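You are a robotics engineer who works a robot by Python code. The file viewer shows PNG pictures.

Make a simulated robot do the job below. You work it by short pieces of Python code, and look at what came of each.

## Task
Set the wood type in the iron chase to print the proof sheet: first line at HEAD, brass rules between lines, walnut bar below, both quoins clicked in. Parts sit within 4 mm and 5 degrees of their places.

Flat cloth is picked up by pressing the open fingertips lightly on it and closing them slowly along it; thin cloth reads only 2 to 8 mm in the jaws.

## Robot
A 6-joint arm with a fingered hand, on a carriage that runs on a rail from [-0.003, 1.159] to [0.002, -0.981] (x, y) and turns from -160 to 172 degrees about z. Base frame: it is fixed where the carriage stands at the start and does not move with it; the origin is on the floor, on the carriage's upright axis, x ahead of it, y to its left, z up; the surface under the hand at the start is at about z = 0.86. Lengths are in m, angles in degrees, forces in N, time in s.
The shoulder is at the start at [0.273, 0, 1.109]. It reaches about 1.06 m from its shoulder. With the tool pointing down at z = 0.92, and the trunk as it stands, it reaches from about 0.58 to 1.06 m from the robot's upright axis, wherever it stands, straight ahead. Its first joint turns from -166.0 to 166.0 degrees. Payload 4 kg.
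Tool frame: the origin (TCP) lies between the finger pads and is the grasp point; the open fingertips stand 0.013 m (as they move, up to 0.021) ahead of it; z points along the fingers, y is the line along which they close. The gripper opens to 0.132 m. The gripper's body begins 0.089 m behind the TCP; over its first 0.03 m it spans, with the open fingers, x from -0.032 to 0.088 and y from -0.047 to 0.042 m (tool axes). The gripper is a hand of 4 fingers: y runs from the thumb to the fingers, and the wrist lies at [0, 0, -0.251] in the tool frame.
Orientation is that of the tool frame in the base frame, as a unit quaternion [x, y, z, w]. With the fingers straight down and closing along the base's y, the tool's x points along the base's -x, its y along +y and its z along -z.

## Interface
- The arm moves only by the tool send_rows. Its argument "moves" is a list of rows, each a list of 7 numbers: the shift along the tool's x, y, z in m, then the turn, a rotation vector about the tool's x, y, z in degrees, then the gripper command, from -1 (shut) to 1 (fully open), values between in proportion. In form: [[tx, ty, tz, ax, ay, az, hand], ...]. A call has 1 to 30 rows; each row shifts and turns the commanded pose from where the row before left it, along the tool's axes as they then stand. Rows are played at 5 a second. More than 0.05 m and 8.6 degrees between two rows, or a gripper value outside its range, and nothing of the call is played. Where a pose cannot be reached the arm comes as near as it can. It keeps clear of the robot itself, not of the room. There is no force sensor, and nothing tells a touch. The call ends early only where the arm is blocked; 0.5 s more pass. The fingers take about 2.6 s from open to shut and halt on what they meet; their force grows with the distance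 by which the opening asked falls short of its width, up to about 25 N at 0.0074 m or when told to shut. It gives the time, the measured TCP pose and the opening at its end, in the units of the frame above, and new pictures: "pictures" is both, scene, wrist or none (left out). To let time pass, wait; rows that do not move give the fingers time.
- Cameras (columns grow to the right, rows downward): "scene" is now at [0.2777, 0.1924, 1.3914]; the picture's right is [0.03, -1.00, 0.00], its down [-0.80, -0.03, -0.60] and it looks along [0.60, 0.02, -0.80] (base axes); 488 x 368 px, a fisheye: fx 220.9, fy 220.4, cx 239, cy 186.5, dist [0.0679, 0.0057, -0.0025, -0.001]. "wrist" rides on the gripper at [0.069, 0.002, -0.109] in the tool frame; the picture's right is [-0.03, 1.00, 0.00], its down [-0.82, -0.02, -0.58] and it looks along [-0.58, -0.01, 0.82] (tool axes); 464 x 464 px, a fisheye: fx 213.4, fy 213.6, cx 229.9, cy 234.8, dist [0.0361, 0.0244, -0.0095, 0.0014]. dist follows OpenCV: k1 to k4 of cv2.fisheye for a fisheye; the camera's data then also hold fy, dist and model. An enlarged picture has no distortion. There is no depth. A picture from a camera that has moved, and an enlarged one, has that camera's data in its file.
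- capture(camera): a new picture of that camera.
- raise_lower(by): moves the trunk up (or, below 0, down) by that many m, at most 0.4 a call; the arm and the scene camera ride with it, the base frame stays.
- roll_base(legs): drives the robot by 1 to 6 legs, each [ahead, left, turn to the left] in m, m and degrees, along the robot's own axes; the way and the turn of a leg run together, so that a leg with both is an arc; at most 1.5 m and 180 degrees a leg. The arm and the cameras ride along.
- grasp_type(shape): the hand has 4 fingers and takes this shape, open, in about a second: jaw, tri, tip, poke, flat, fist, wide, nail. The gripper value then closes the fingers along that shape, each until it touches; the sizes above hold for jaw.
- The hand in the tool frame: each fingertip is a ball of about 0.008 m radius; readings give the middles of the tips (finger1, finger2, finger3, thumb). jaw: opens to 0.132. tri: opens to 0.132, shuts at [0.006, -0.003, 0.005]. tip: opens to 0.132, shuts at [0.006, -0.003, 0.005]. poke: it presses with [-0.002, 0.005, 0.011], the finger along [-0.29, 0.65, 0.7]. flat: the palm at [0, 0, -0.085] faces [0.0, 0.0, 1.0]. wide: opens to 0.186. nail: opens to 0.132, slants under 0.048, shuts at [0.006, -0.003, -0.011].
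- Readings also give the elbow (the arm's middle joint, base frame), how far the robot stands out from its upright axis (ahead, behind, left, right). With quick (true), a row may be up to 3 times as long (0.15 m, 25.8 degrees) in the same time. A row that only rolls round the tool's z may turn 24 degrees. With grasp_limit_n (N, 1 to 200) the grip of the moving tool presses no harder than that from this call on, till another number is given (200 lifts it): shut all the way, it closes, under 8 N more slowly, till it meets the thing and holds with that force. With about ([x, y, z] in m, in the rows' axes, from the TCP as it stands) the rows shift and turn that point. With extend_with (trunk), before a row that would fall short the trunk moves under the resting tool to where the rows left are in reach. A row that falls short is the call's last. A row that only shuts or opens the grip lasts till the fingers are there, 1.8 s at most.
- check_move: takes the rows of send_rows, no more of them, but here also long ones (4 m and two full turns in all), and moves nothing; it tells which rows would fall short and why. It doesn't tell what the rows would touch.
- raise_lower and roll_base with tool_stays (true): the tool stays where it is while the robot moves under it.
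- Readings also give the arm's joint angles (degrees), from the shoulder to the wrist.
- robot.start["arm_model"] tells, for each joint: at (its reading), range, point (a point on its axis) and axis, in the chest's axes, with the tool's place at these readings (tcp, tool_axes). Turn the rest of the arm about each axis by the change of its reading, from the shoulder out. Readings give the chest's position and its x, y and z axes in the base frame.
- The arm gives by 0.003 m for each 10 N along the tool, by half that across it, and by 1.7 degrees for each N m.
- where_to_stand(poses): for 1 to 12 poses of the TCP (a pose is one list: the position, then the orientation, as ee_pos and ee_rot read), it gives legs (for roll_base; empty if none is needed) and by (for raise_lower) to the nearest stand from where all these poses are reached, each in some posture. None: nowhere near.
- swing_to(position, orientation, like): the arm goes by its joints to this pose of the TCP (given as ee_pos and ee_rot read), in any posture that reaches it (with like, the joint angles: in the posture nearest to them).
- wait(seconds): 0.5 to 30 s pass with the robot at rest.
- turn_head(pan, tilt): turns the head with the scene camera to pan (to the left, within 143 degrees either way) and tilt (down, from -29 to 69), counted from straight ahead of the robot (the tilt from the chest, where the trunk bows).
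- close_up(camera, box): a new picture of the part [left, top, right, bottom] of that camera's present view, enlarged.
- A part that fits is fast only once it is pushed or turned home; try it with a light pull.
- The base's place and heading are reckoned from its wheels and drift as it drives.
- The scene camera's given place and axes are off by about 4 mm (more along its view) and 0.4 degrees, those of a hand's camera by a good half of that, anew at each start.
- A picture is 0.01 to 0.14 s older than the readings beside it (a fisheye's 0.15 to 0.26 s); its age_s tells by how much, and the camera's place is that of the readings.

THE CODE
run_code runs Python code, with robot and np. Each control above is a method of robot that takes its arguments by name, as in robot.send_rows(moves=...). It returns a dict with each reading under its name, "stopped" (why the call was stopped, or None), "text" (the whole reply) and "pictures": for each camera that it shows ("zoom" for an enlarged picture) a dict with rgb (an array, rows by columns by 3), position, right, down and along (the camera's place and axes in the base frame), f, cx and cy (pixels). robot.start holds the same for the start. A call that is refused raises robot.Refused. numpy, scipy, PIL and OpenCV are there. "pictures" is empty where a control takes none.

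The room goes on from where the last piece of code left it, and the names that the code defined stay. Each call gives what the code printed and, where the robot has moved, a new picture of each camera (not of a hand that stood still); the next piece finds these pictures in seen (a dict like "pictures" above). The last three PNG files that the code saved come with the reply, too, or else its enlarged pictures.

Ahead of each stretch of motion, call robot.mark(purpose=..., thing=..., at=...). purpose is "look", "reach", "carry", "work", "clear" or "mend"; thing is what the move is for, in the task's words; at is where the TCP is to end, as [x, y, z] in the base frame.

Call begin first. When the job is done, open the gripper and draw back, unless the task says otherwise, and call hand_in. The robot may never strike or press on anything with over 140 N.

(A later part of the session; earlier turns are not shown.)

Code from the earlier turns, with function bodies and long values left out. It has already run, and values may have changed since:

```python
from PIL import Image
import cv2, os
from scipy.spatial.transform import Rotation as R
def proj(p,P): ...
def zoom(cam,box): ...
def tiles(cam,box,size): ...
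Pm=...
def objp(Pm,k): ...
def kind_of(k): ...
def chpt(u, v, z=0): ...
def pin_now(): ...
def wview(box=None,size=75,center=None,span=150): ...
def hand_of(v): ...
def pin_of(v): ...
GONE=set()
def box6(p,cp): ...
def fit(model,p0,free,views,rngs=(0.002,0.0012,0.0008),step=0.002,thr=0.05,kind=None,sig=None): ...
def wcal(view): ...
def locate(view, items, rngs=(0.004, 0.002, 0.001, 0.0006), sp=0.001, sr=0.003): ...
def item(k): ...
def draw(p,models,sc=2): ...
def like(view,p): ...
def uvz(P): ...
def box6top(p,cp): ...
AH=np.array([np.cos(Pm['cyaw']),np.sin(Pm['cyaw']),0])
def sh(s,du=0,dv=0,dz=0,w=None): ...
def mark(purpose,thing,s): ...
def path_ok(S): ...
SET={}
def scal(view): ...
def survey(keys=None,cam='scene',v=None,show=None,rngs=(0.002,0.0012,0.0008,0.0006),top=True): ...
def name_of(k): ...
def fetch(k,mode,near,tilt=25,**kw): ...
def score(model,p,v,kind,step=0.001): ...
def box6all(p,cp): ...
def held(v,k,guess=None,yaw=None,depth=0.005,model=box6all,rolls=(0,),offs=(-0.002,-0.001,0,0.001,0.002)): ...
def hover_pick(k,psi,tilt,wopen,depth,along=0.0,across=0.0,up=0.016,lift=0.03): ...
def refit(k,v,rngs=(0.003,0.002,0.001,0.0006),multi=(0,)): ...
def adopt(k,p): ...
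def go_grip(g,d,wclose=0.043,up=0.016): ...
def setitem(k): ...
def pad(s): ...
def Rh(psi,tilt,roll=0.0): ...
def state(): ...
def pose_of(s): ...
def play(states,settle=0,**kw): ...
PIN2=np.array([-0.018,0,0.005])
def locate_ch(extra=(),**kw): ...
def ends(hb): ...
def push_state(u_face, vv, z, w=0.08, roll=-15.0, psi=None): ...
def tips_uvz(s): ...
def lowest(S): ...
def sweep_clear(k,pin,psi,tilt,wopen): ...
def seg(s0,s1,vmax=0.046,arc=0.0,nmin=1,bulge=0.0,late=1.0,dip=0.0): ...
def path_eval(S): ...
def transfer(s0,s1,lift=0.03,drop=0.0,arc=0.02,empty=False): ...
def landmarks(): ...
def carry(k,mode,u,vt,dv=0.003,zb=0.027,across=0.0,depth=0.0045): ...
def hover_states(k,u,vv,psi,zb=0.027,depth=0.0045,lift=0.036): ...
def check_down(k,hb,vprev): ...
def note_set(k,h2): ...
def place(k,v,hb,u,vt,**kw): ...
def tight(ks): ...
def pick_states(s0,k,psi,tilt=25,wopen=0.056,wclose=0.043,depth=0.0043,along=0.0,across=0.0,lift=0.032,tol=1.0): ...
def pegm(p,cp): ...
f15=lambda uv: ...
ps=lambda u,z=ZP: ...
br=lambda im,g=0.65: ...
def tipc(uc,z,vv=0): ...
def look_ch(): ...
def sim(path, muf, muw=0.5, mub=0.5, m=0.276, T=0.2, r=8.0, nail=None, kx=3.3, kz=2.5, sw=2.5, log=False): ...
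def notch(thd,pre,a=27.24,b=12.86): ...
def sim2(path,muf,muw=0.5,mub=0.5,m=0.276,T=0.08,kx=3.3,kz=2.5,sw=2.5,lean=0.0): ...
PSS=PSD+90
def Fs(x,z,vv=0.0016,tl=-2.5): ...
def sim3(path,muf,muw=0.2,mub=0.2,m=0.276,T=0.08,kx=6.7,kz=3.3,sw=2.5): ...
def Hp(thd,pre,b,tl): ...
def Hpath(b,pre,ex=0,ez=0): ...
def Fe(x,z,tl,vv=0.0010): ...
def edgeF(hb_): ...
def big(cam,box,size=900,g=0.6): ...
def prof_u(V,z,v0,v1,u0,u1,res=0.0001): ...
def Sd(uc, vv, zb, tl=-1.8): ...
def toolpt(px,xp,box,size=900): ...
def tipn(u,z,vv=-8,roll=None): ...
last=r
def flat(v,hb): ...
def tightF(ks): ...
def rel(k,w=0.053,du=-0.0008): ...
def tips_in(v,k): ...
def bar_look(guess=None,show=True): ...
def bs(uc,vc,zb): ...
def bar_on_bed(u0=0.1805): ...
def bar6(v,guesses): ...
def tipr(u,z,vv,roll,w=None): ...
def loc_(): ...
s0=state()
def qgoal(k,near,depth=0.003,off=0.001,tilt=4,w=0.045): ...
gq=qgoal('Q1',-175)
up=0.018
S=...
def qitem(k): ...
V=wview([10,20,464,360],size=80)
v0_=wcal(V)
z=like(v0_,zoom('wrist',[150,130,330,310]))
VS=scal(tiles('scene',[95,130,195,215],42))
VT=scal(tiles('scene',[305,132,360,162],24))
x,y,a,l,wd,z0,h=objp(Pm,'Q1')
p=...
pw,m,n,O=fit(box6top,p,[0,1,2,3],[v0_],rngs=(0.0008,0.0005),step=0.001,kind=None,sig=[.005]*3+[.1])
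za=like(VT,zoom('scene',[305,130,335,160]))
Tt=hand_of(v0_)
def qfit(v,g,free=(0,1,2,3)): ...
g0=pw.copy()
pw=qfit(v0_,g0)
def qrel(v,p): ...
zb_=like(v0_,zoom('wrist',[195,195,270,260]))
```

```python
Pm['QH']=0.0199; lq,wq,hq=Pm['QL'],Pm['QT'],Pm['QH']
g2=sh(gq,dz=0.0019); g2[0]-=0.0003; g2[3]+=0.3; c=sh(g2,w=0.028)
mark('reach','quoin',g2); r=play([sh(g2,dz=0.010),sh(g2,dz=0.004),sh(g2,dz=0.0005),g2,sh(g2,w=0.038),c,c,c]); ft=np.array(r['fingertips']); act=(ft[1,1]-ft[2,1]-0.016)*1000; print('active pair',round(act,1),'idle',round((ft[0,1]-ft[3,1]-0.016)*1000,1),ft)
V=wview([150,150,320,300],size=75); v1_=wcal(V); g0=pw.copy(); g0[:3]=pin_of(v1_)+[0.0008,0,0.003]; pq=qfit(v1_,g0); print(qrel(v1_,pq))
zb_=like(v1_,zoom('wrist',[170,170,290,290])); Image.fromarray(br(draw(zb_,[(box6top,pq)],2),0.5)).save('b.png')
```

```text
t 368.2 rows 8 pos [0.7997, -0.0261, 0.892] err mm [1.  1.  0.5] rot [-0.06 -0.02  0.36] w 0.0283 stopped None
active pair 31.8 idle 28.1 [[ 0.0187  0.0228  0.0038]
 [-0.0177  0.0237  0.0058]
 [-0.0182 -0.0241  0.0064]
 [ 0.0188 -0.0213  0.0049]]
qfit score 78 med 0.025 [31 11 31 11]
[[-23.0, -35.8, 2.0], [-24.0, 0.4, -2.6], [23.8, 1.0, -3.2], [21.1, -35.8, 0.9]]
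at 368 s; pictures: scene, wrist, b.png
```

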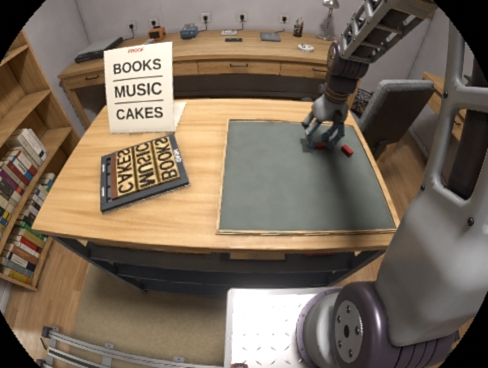

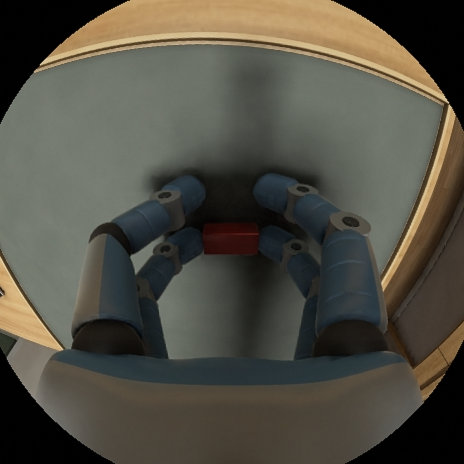

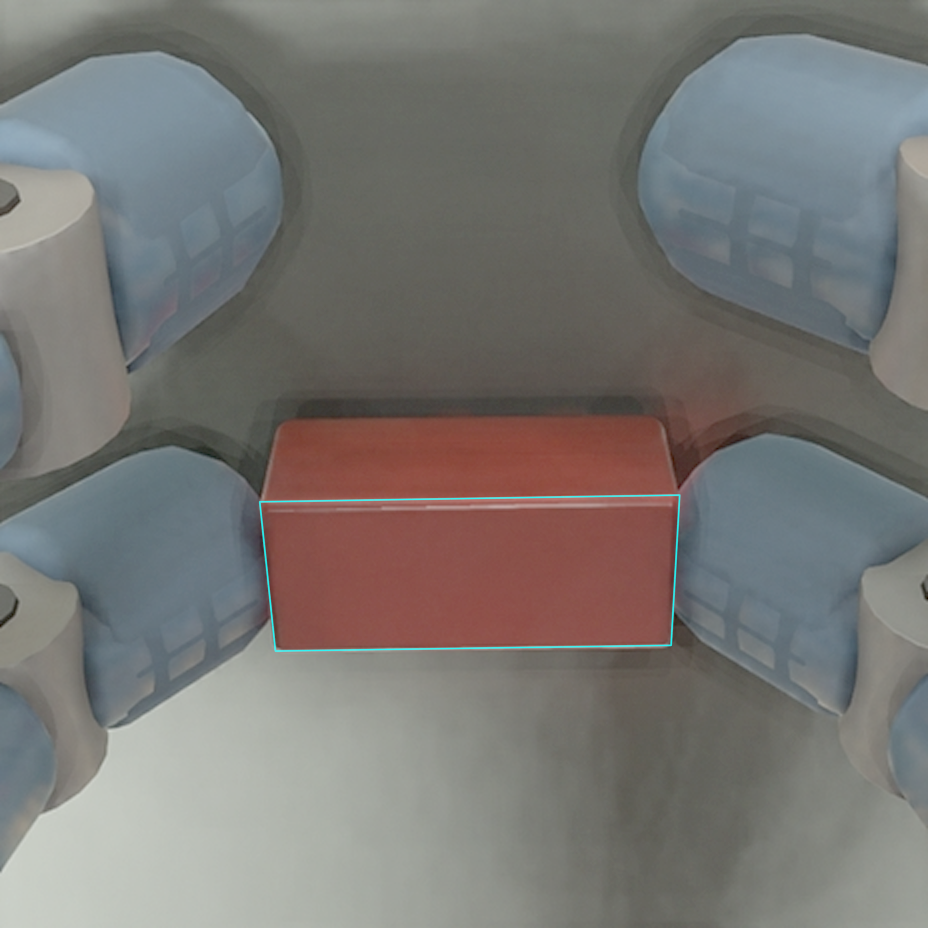

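```python
def q_carry(vs):
    s0=state(); gh=np.array([*chpt(0.1918,vs,0.022+0.017),PSS,4,0.028,0])
    S=transfer(s0,sh(gh,dz=0.016),lift=0.04,arc=0.015)+[sh(gh,dz=0.008),sh(gh,dz=0.002),gh]; assert path_ok(S)
    print([round((s[2]-0.017-Pm['czb'])*1000) for s in S])
    mark('carry','quoin',sh(gh,dz=-0.022)); return play(S,settle=4)
def q_look(guess=None,show=True):
    V=wview([10,20,464,360],size=80); v=locate(V,[item('CH')]+[setitem(k) for k in('BAR','A','K2','C1')],rngs=(0.003,0.002,0.001,0.0006),sp=0.001)
    if guess is None: guess=[*(pin_of(v)+[0,0,0.003]-AH*0.0007),Pm['cyaw']+np.pi/2,0,0,lq,wq,hq]
    near=[p for p in v if (lambda uv:-150<uv[0]<614 and -150<uv[1]<614)(proj(p,guess[:3])[0])]
    p=qfit(near,guess); q=uvz(p)*1000
    print('quoin top u %.2f (%.2f..%.2f) v %.2f (%.2f..%.2f) z %.2f yaw %.2f'%(q[0],q[0]-8,q[0]+8,q[1],q[1]-18,q[1]+18,q[2],np.degrees(p[3]-Pm['cyaw'])%180-90),'tips',qrel(v,p)[1:3],'pin-cmd',((uvz(pin_of(v))-uvz(pin_now()))*1000).round(2))
    if show:
        z=like(v,zoom('wrist',[150,140,310,300])); Image.fromarray(br(draw(z,[(box6top,p)],2),0.5)).save('b.png')
        Image.fromarray(big('scene',[80,135,150,215][:2]+[160,215],900)).save('a.png')
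    return v,p
r=q_carry(0.04475); GONE.add('Q1'); v,pq=q_look()
```

```text
path (0, 1, 0)
joint margins [108.  71.  31. 160.  50.  91.] max step 7.0 min |j6| None end [-56.  47.  68.   4.  63.  31.]
[9, 21, 35, 47, 50, 52, 54, 55, 55, 56, 55, 55, 54, 53, 51, 49, 46, 43, 38, 30, 24, 22]
t 373.5 rows 26 pos [0.6795, 0.594, 0.9089] err mm [-3.3  0.5 -1.8] rot [-0.08  0.29  0.13] w 0.0285 stopped None
locate [ 0.27 -0.08 -0.97] mm [ 0.05 -0.12  0.04] deg  med 0.147 n 426
qfit score 70 med 0.049 [31 11 31 11]
quoin top u 191.61 (183.61..199.61) v 42.54 (24.54..60.54) z 37.95 yaw 0.00 tips [[23.1, 2.1, 0.7], [-22.2, 2.2, 1.2]] pin-cmd [ 1.68 -1.89 -0.08]
at 374 s; pictures: scene, wrist, b.png, a.png
```

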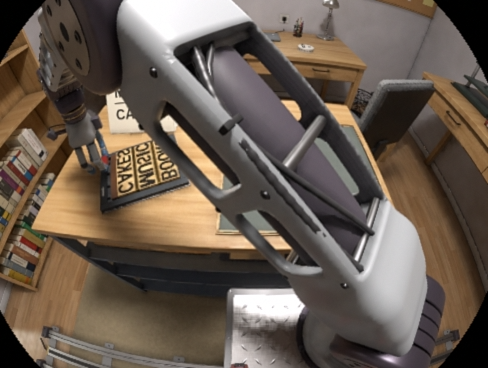

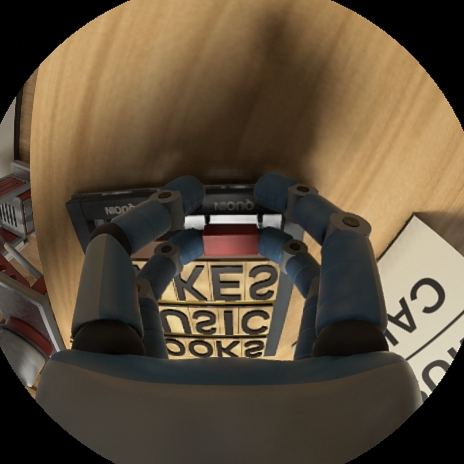

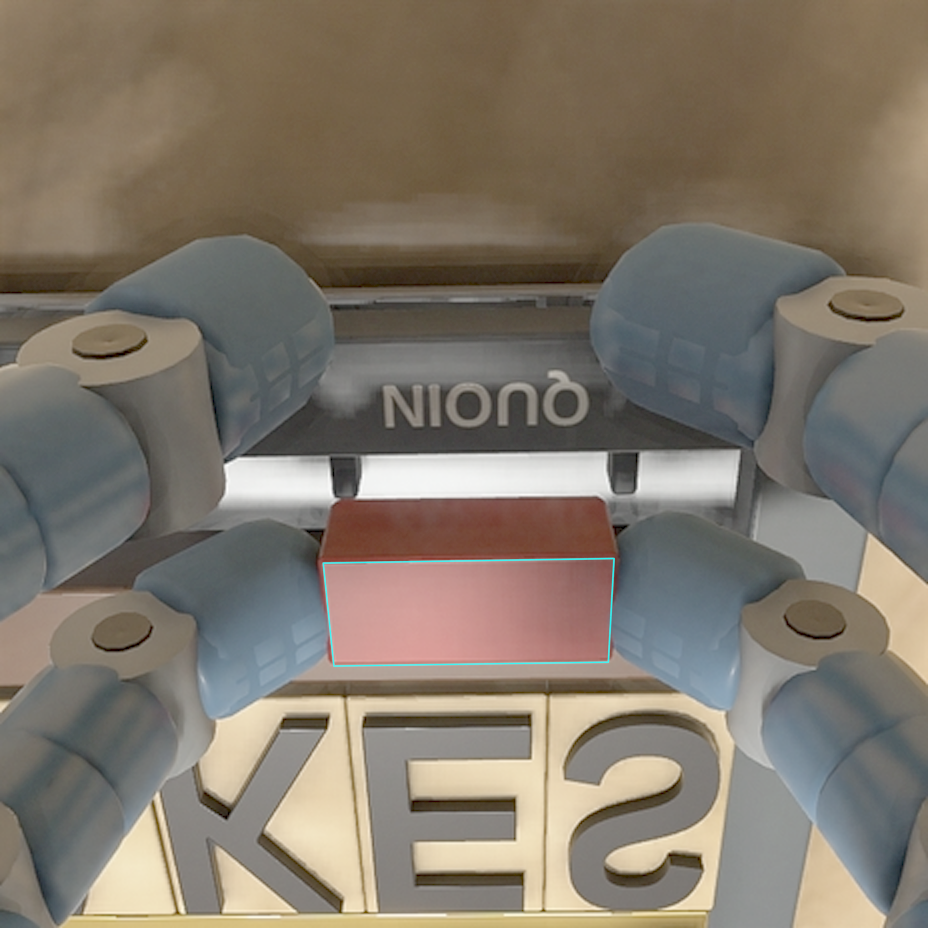

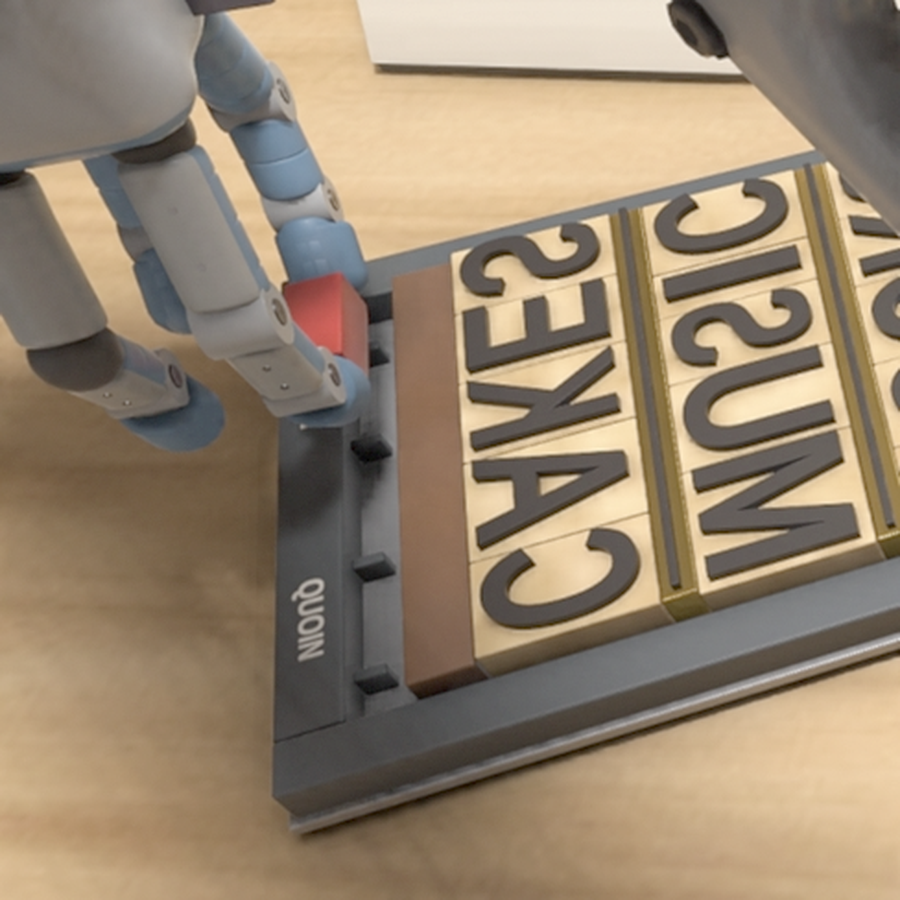

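```python
g0=pw.copy(); g0[:3]=pin_of(v1_)+[0.0008,0,0.003]; pq1=qfit(v1_,g0)
def inhand(v,p):
    P,Rt=hand_of(v); return (Rt.inv().apply(p[:3]-P),Rt.inv()*R.from_euler('ZYX',[p[3],p[5],p[4]]))
def fromhand(v,ih):
    P,Rt=hand_of(v); e=(Rt*ih[1]).as_euler('ZYX'); return np.array([*(P+Rt.apply(ih[0])),e[0],e[2],e[1],lq,wq,hq])
IH=inhand(v1_,pq1); print(IH[0]*1000)
def q_rep(p):
    q=uvz(p)*1000; print('quoin top u %.2f (%.2f..%.2f) v %.2f (%.2f..%.2f) z %.2f yaw %.2f'%(q[0],q[0]-8,q[0]+8,q[1],q[1]-18,q[1]+18,q[2],np.degrees(p[3]-Pm['cyaw'])%180-90),'roll,pitch',np.degrees(p[4:6]).round(1))
def q_show(v,p,box=(100,150,135,185)):
    z=like(v,zoom('wrist',[170,170,290,290])); A_=br(draw(z,[(box6,p)]+[(pegm,[vv,0.0039,0.009,0.0075]) for vv in(-0.0654,-0.0241,0.0241,0.0654)],2),0.5)
    z=scal([zoom('scene',box)])[0]; B_=br(draw(z,[(box6,p)],2))
    Image.fromarray(np.hstack([cv2.resize(A_,(850,850)),cv2.resize(B_,(850,850))])).save('b.png')
pq=fromhand(v,IH); q_rep(pq); q_show(v,pq,(90,145,125,180))
```

```text
qfit score 78 med 0.025 [31 11 31 11]
[-17.04912293  -0.30454946   3.28921067]
quoin top u 194.31 (186.31..202.31) v 42.55 (24.55..60.55) z 40.69 yaw -0.03 roll,pitch [ 0.1 -0. ]
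at 374 s; pictures: b.png
```

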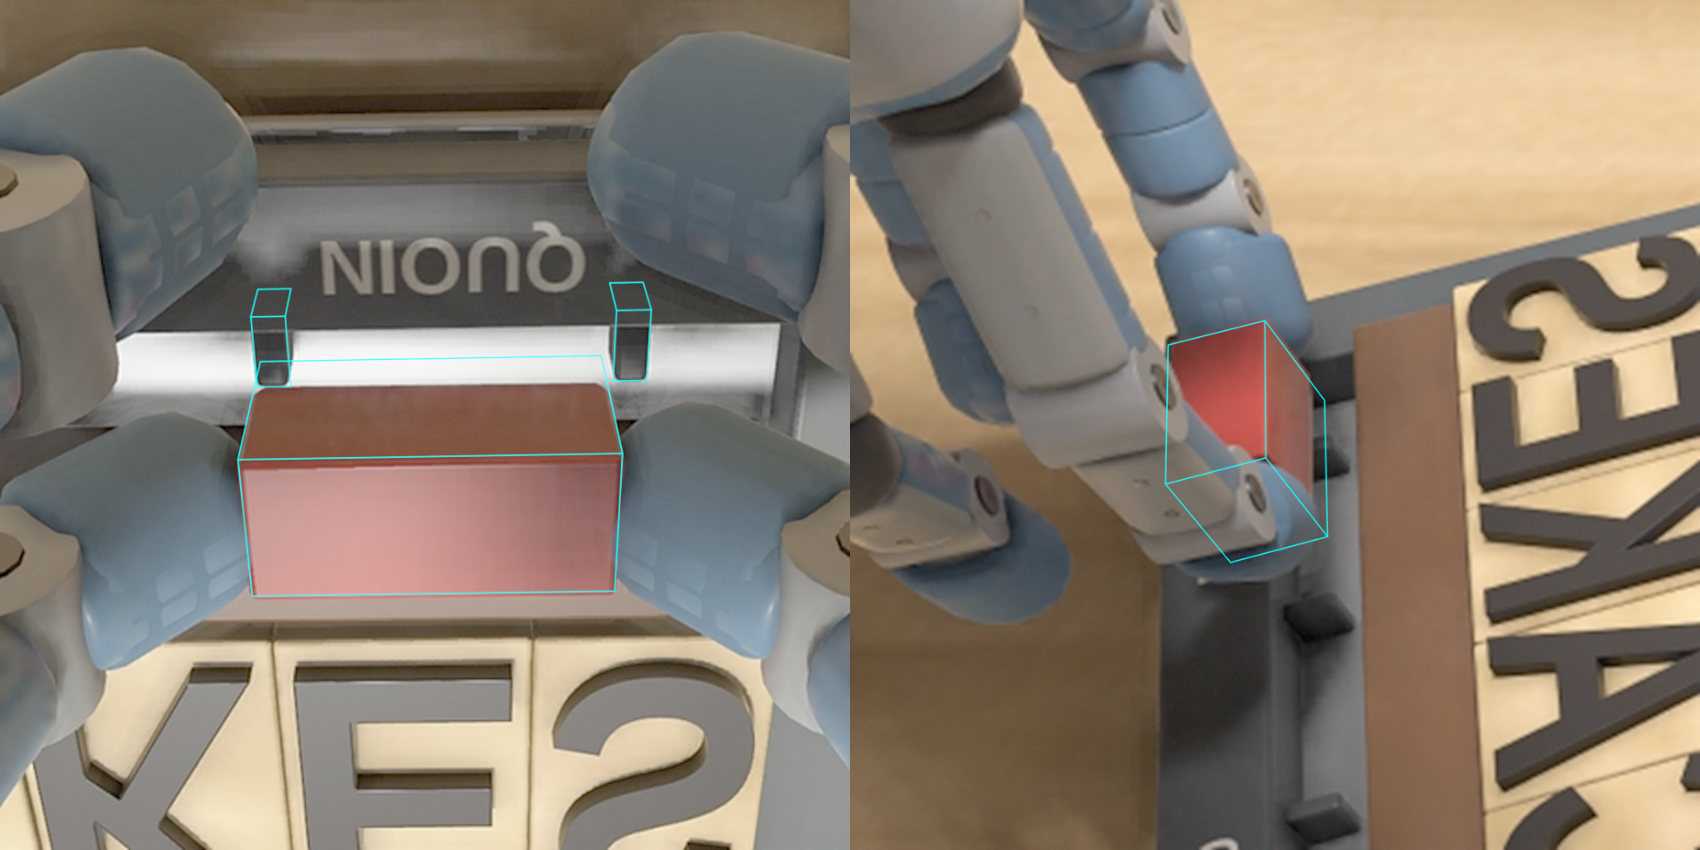

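```python
def q_state(p,u,vv,ztop):
    q=uvz(p)*1000; s=sh(state(),du=(u-q[0])/1000,dv=(vv-q[1])/1000,dz=(ztop-q[2])/1000); s[3]-=np.degrees(p[3]-Pm['cyaw'])%180-90; return s
def q_loc(box=(95,148,130,183)):
    V=wview([10,20,464,360],size=80); v=locate(V,[item('CH')]+[setitem(k) for k in('BAR','A','K2','C1')]+[(pegm,[vv,0.0039,0.009,0.0075],None,0.001) for vv in()],rngs=(0.003,0.002,0.001,0.0006),sp=0.001)
    p=fromhand(v,IH); q_rep(p); print('pin-cmd',((uvz(pin_of(v))-uvz(pin_now()))*1000).round(2),last['fingertips'][1:3]); q_show(v,p,box); return v,p
S=[q_state(pq,u,vv,z) for u,vv,z in((193.2,43.8,39),(192.2,44.7,35),(192.1,44.8,31),(192.1,44.8,28.5))]
mark('carry','quoin',sh(S[-1],dz=-0.0085)); play(S,settle=3); v,pq=q_loc()
```

```text
t 375.2 rows 7 pos [0.683, 0.5921, 0.8972] err mm [-2.7 -0.3 -1.3] rot [-0.08  0.29  0.1 ] w 0.0284 stopped None
locate [-0.02  0.05  0.49] mm [-0.1  -0.16  0.07] deg  med 0.136 n 413
quoin top u 191.54 (183.54..199.54) v 44.76 (26.76..62.76) z 27.65 yaw 0.06 roll,pitch [ 0.3 -0.1]
pin-cmd [ 1.12 -1.93 -0.93] [[-0.0179, 0.0228, 0.0052], [-0.0176, -0.0225, 0.0048]]
at 375 s; pictures: scene, wrist, b.png
```

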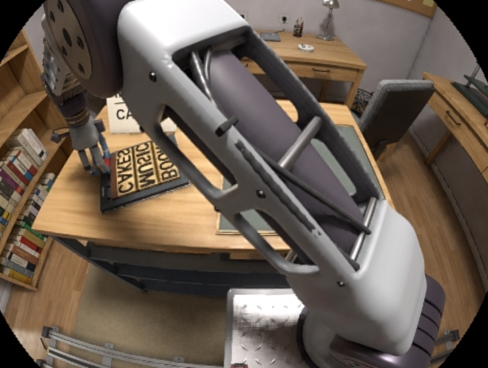

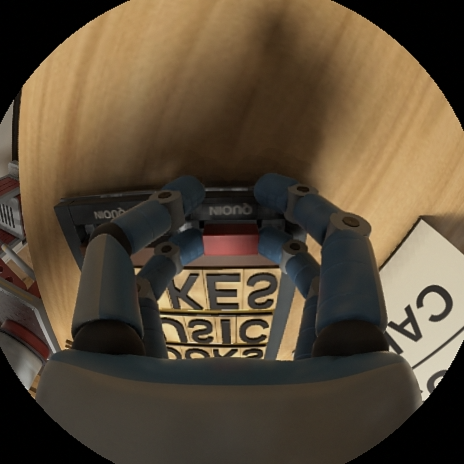

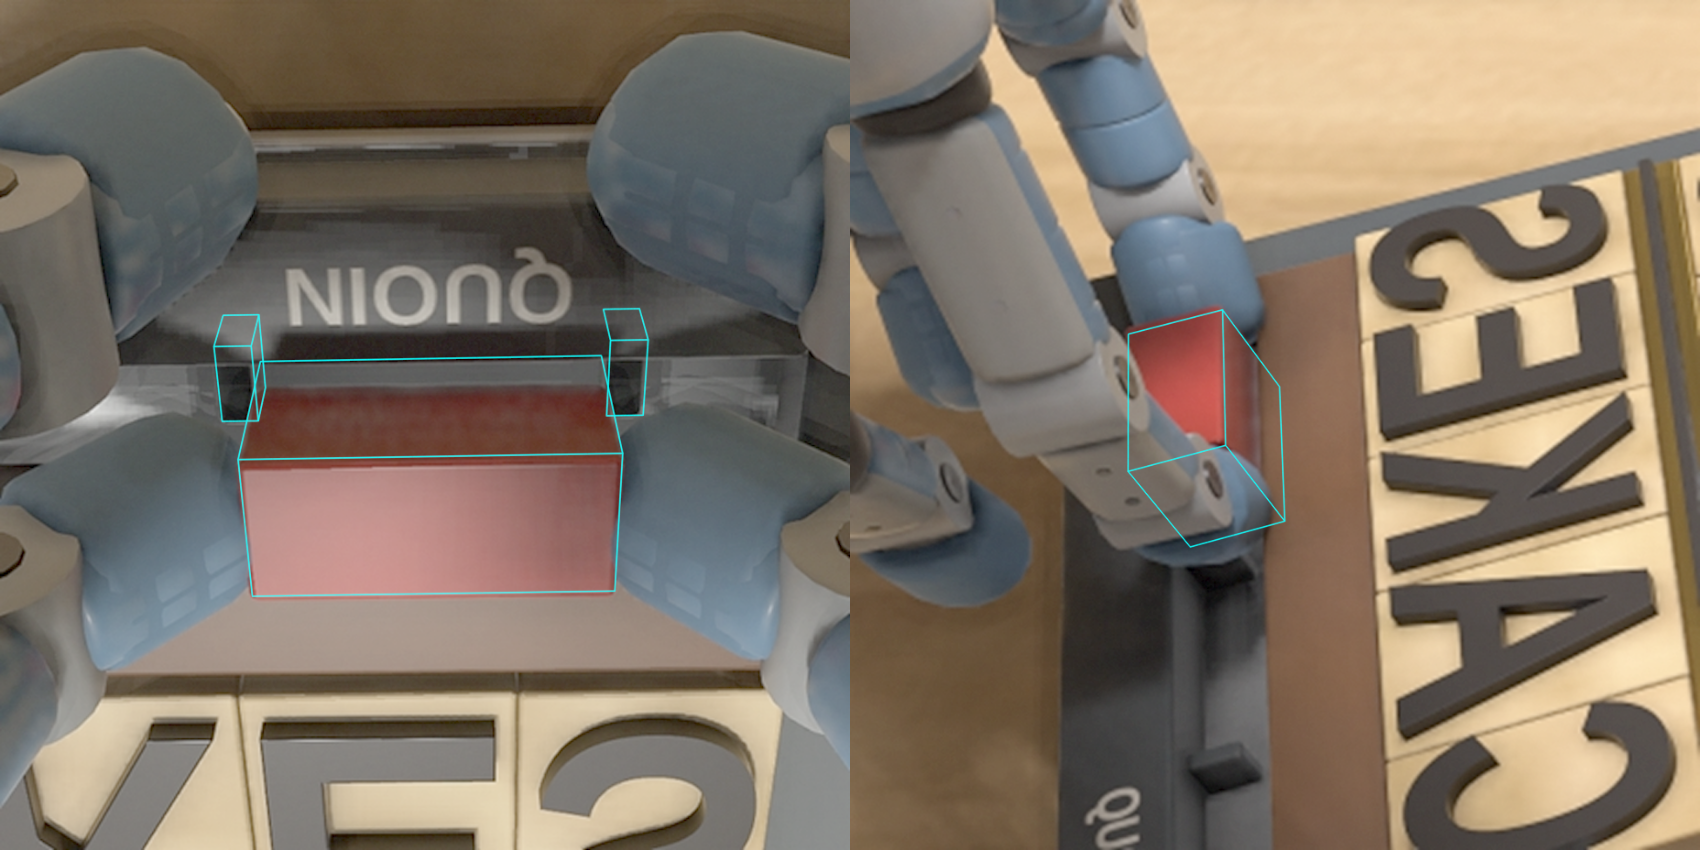

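```python
S=[q_state(pq,192.2,44.8,z) for z in(25.5,22.5,20,18.5)]
mark('work','quoin',S[-1]); play(S,settle=3); pq_ref=pq.copy(); v,pq=q_loc()
```

```text
t 376.8 rows 7 pos [0.6842, 0.593, 0.8906] err mm [-1.3  0.   1.2] rot [-0.08  0.29  0.16] w 0.0288 stopped None
locate [-0.97  1.02 -0.58] mm [-0.07 -0.16 -0.  ] deg  med 0.14 n 369
quoin top u 192.13 (184.13..200.13) v 45.50 (27.50..63.50) z 21.02 yaw 0.03 roll,pitch [ 0.3 -0. ]
pin-cmd [ 1.05 -1.22  1.59] [[-0.0179, 0.0228, 0.0052], [-0.0176, -0.0225, 0.0048]]
at 377 s; pictures: scene, wrist, b.png
```

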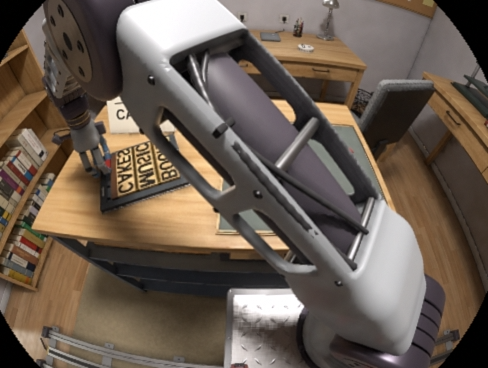

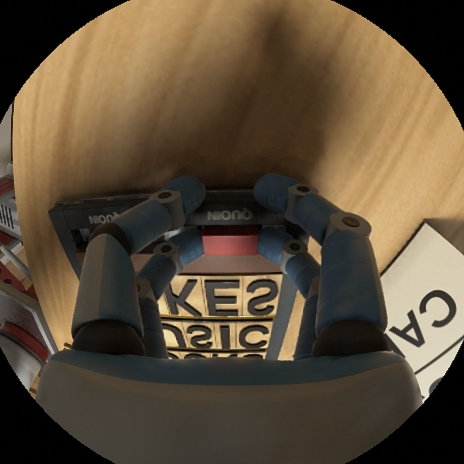

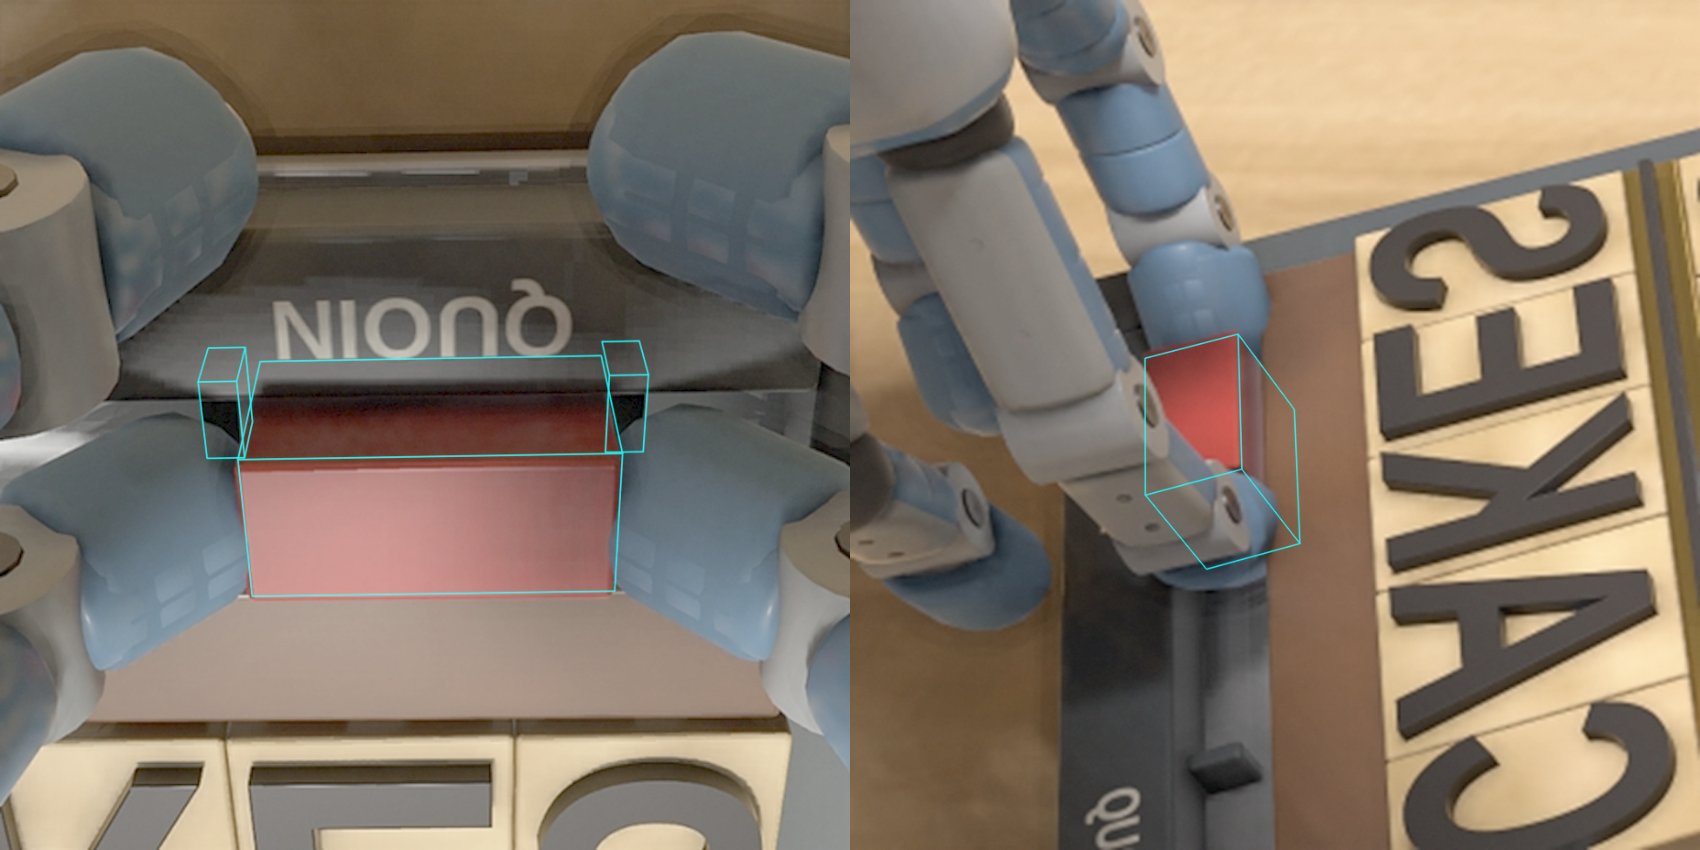

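```python
s_seat=state(); S=[sh(s_seat,dz=-0.0015,dv=-0.0004),sh(s_seat,dz=-0.003,dv=-0.0005),sh(s_seat,dz=-0.004,dv=-0.0005)]
mark('work','quoin',S[-1]); play(S,settle=3); v,pq=q_loc()
```

```text
t 378.2 rows 6 pos [0.6838, 0.5928, 0.8903] err mm [-1.3  0.   4.9] rot [-0.14 -0.22  0.21] w 0.0289 stopped None
locate [ 0.92 -0.97 -0.2 ] mm [ 0.07 -0.14  0.15] deg  med 0.139 n 369
quoin top u 192.53 (184.53..200.53) v 44.91 (26.91..62.91) z 20.89 yaw 0.09 roll,pitch [0.3 0.3]
pin-cmd [ 1.45 -1.3   5.46] [[-0.0179, 0.0228, 0.0052], [-0.0176, -0.0225, 0.0048]]
at 378 s; pictures: scene, wrist, b.png
```

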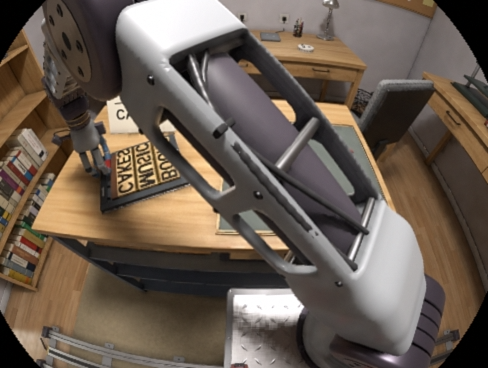

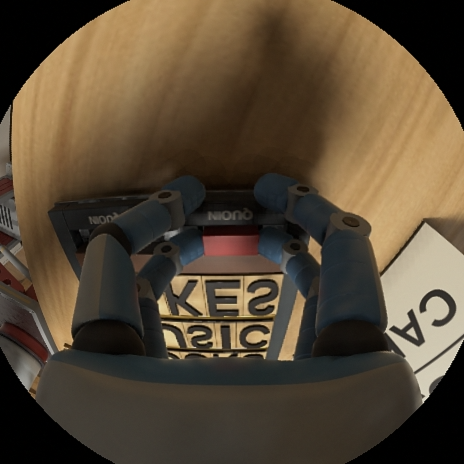

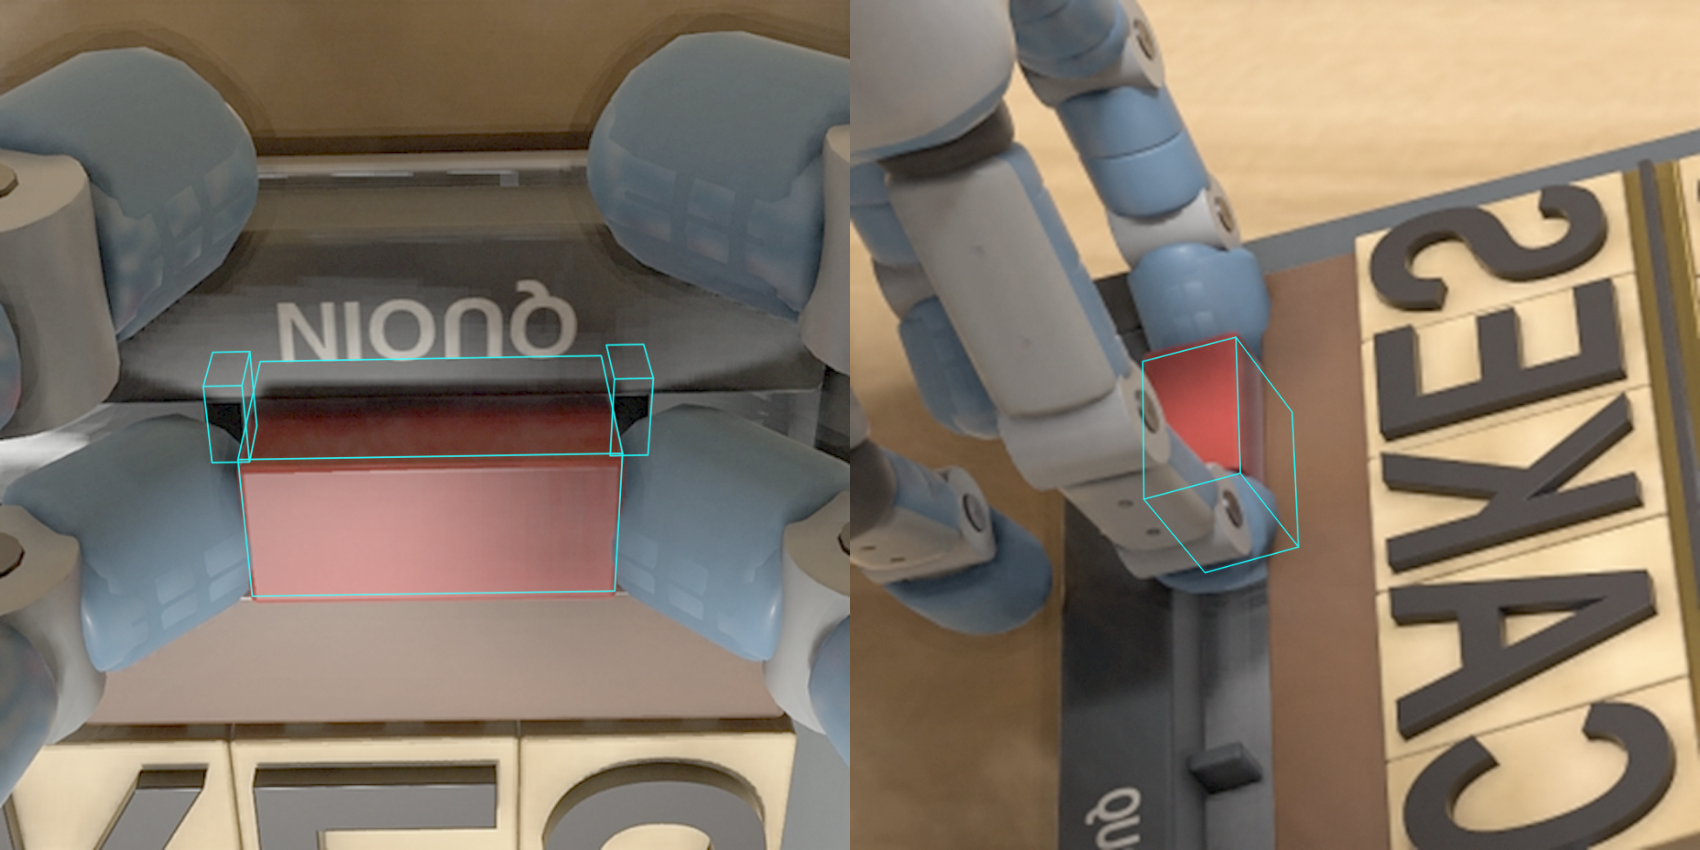

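```python
s_p=state(); S=[sh(s_p,dz=d_) for d_ in(0.003,0.006,0.008,0.009)]
mark('work','quoin',S[-1]); play(S,settle=3); v,pq=q_loc()
```

```text
t 380.0 rows 7 pos [0.6825, 0.5928, 0.8929] err mm [-2.6  0.  -1.5] rot [-0.21  0.09  0.32] w 0.0278 stopped None
locate [-0.01 -1.09  0.05] mm [ 0.01 -0.19  0.1 ] deg  med 0.146 n 393
quoin top u 192.35 (184.35..200.35) v 44.07 (26.07..62.07) z 24.37 yaw 0.06 roll,pitch [ 0.2 -0.1]
pin-cmd [ 1.27 -2.16 -0.07] [[-0.0181, 0.0227, 0.0055], [-0.0179, -0.0225, 0.0058]]
at 380 s; pictures: scene, wrist, b.png
```

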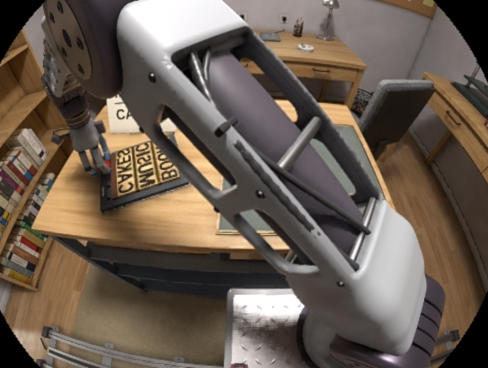

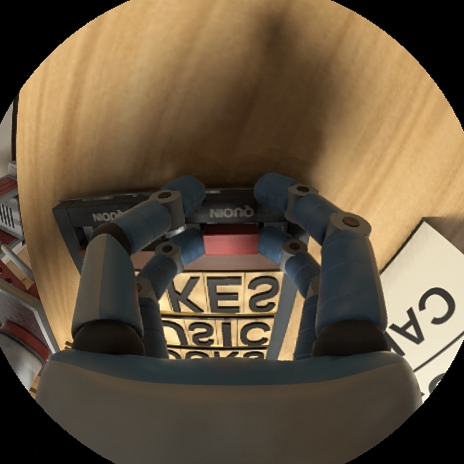

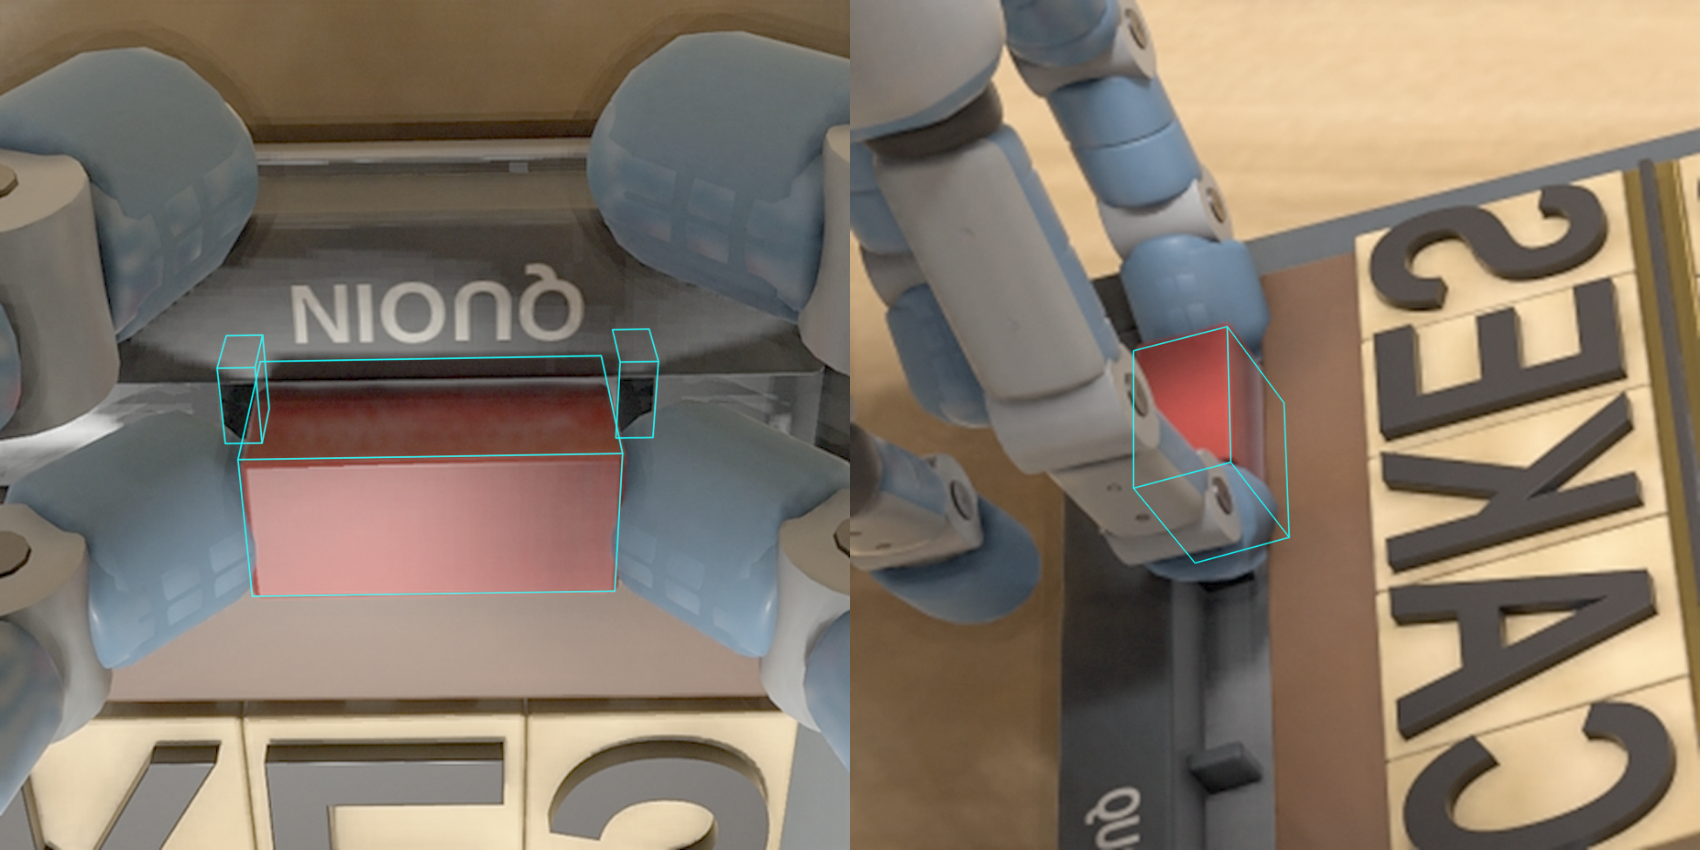

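```python
S=[q_state(pq,u,vv,z) for u,vv,z in((192.4,44.6,28),(192.5,44.8,32),(192.5,44.8,32),(192.6,44.8,28),(192.6,44.6,23),(192.6,44.4,19),(192.6,44.3,15),(192.6,44.3,12),(192.6,44.3,10.5))]
for s in S: s[5]=0.024
mark('work','quoin',sh(S[-1],dz=0.0095)); play(S,settle=3); v,pq=q_loc()
```

```text
t 382.9 rows 12 pos [0.6822, 0.5927, 0.8898] err mm [-3.  -0.4  9.3] rot [-0.14 -0.22  0.21] w 0.0252 stopped None
locate [-0.54 -0.05  0.33] mm [ 0.08 -0.07  0.11] deg  med 0.16 n 394
quoin top u 192.75 (184.75..200.75) v 44.62 (26.62..62.62) z 19.60 yaw 0.16 roll,pitch [0.4 0.2]
pin-cmd [ 1.41 -1.83  9.03] [[-0.0176, 0.0238, 0.0053], [-0.018, -0.024, 0.0062]]
at 383 s; pictures: scene, wrist, b.png
```

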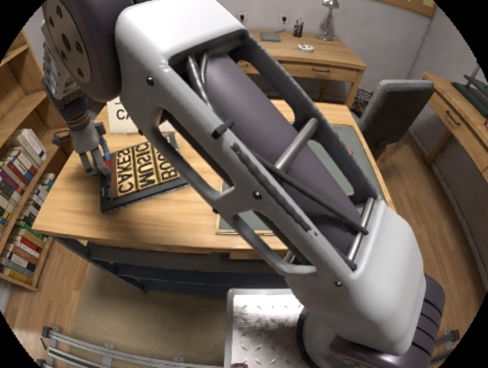

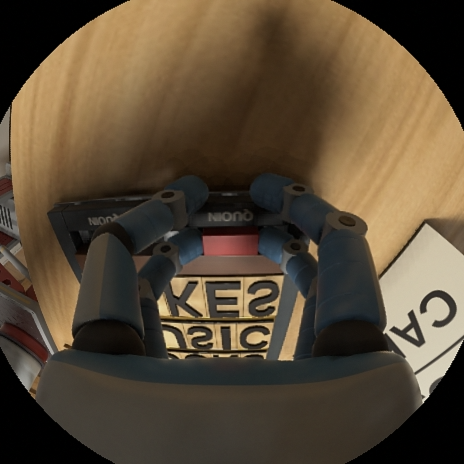

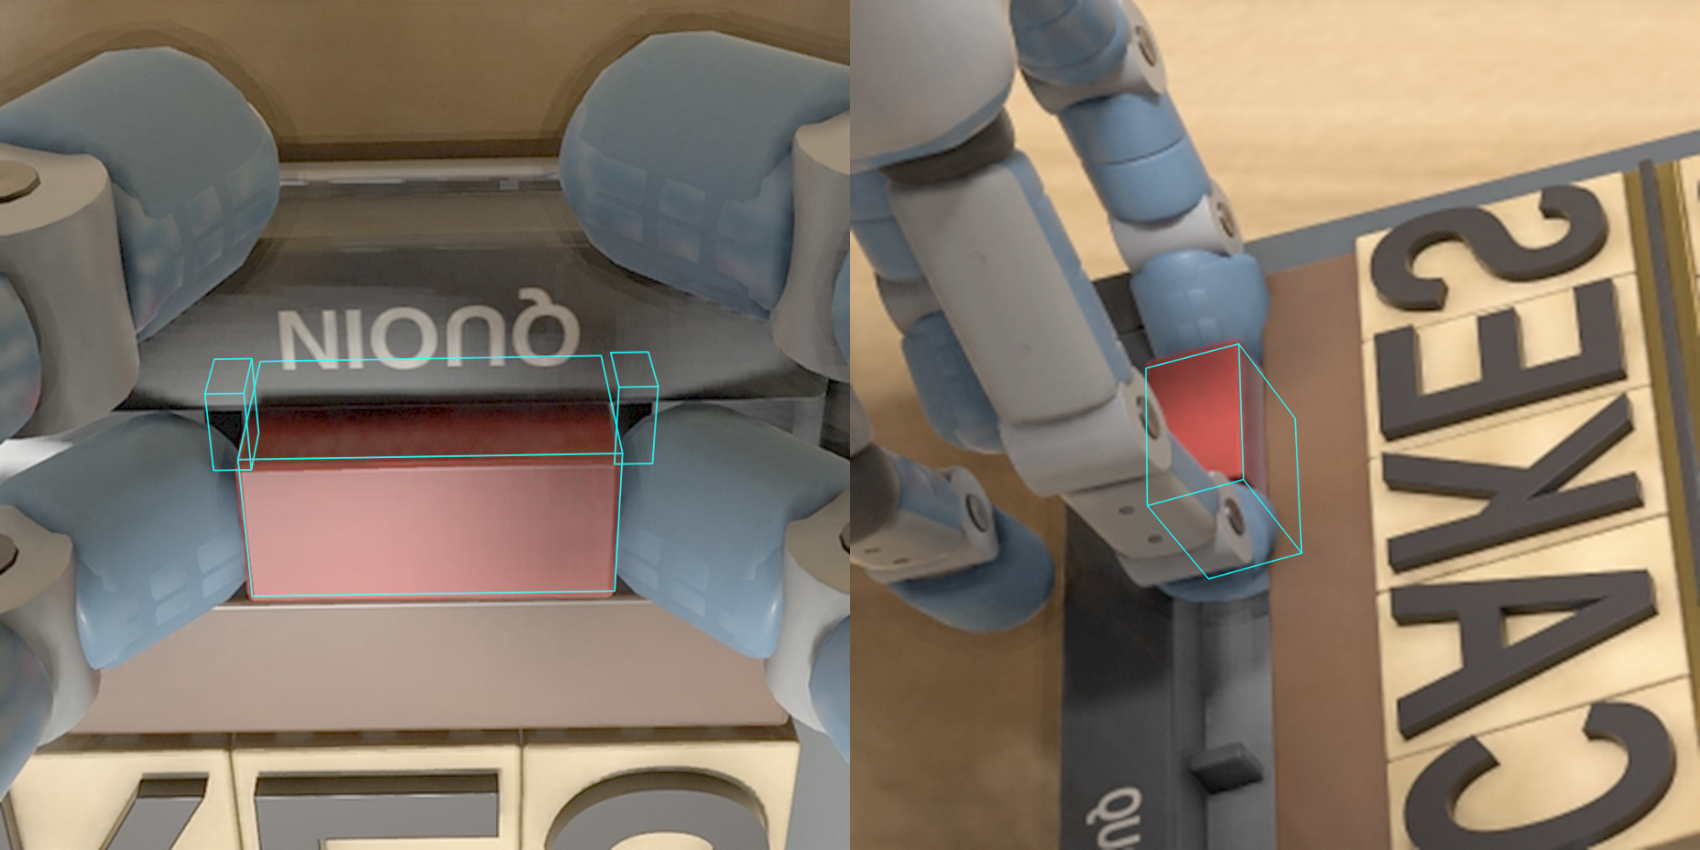

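```python
s_p=state(); S=[sh(s_p,dz=d_) for d_ in(0.004,0.008,0.011,0.0125)]
mark('work','quoin',S[-1]); play(S,settle=3); v,pq=q_loc()
```

```text
t 384.8 rows 7 pos [0.6815, 0.5935, 0.8913] err mm [-3.7  0.4 -1.7] rot [0.01 0.23 0.28] w 0.0244 stopped None
locate [-0.7   0.83 -0.89] mm [-0.09 -0.15  0.21] deg  med 0.156 n 367
quoin top u 192.25 (184.25..200.25) v 43.75 (25.75..61.75) z 20.79 yaw 0.24 roll,pitch [ 0.2 -0.2]
pin-cmd [ 0.92 -2.71 -2.28] [[-0.018, 0.0238, 0.0067], [-0.0181, -0.023, 0.0053]]
at 385 s; pictures: scene, wrist, b.png
```

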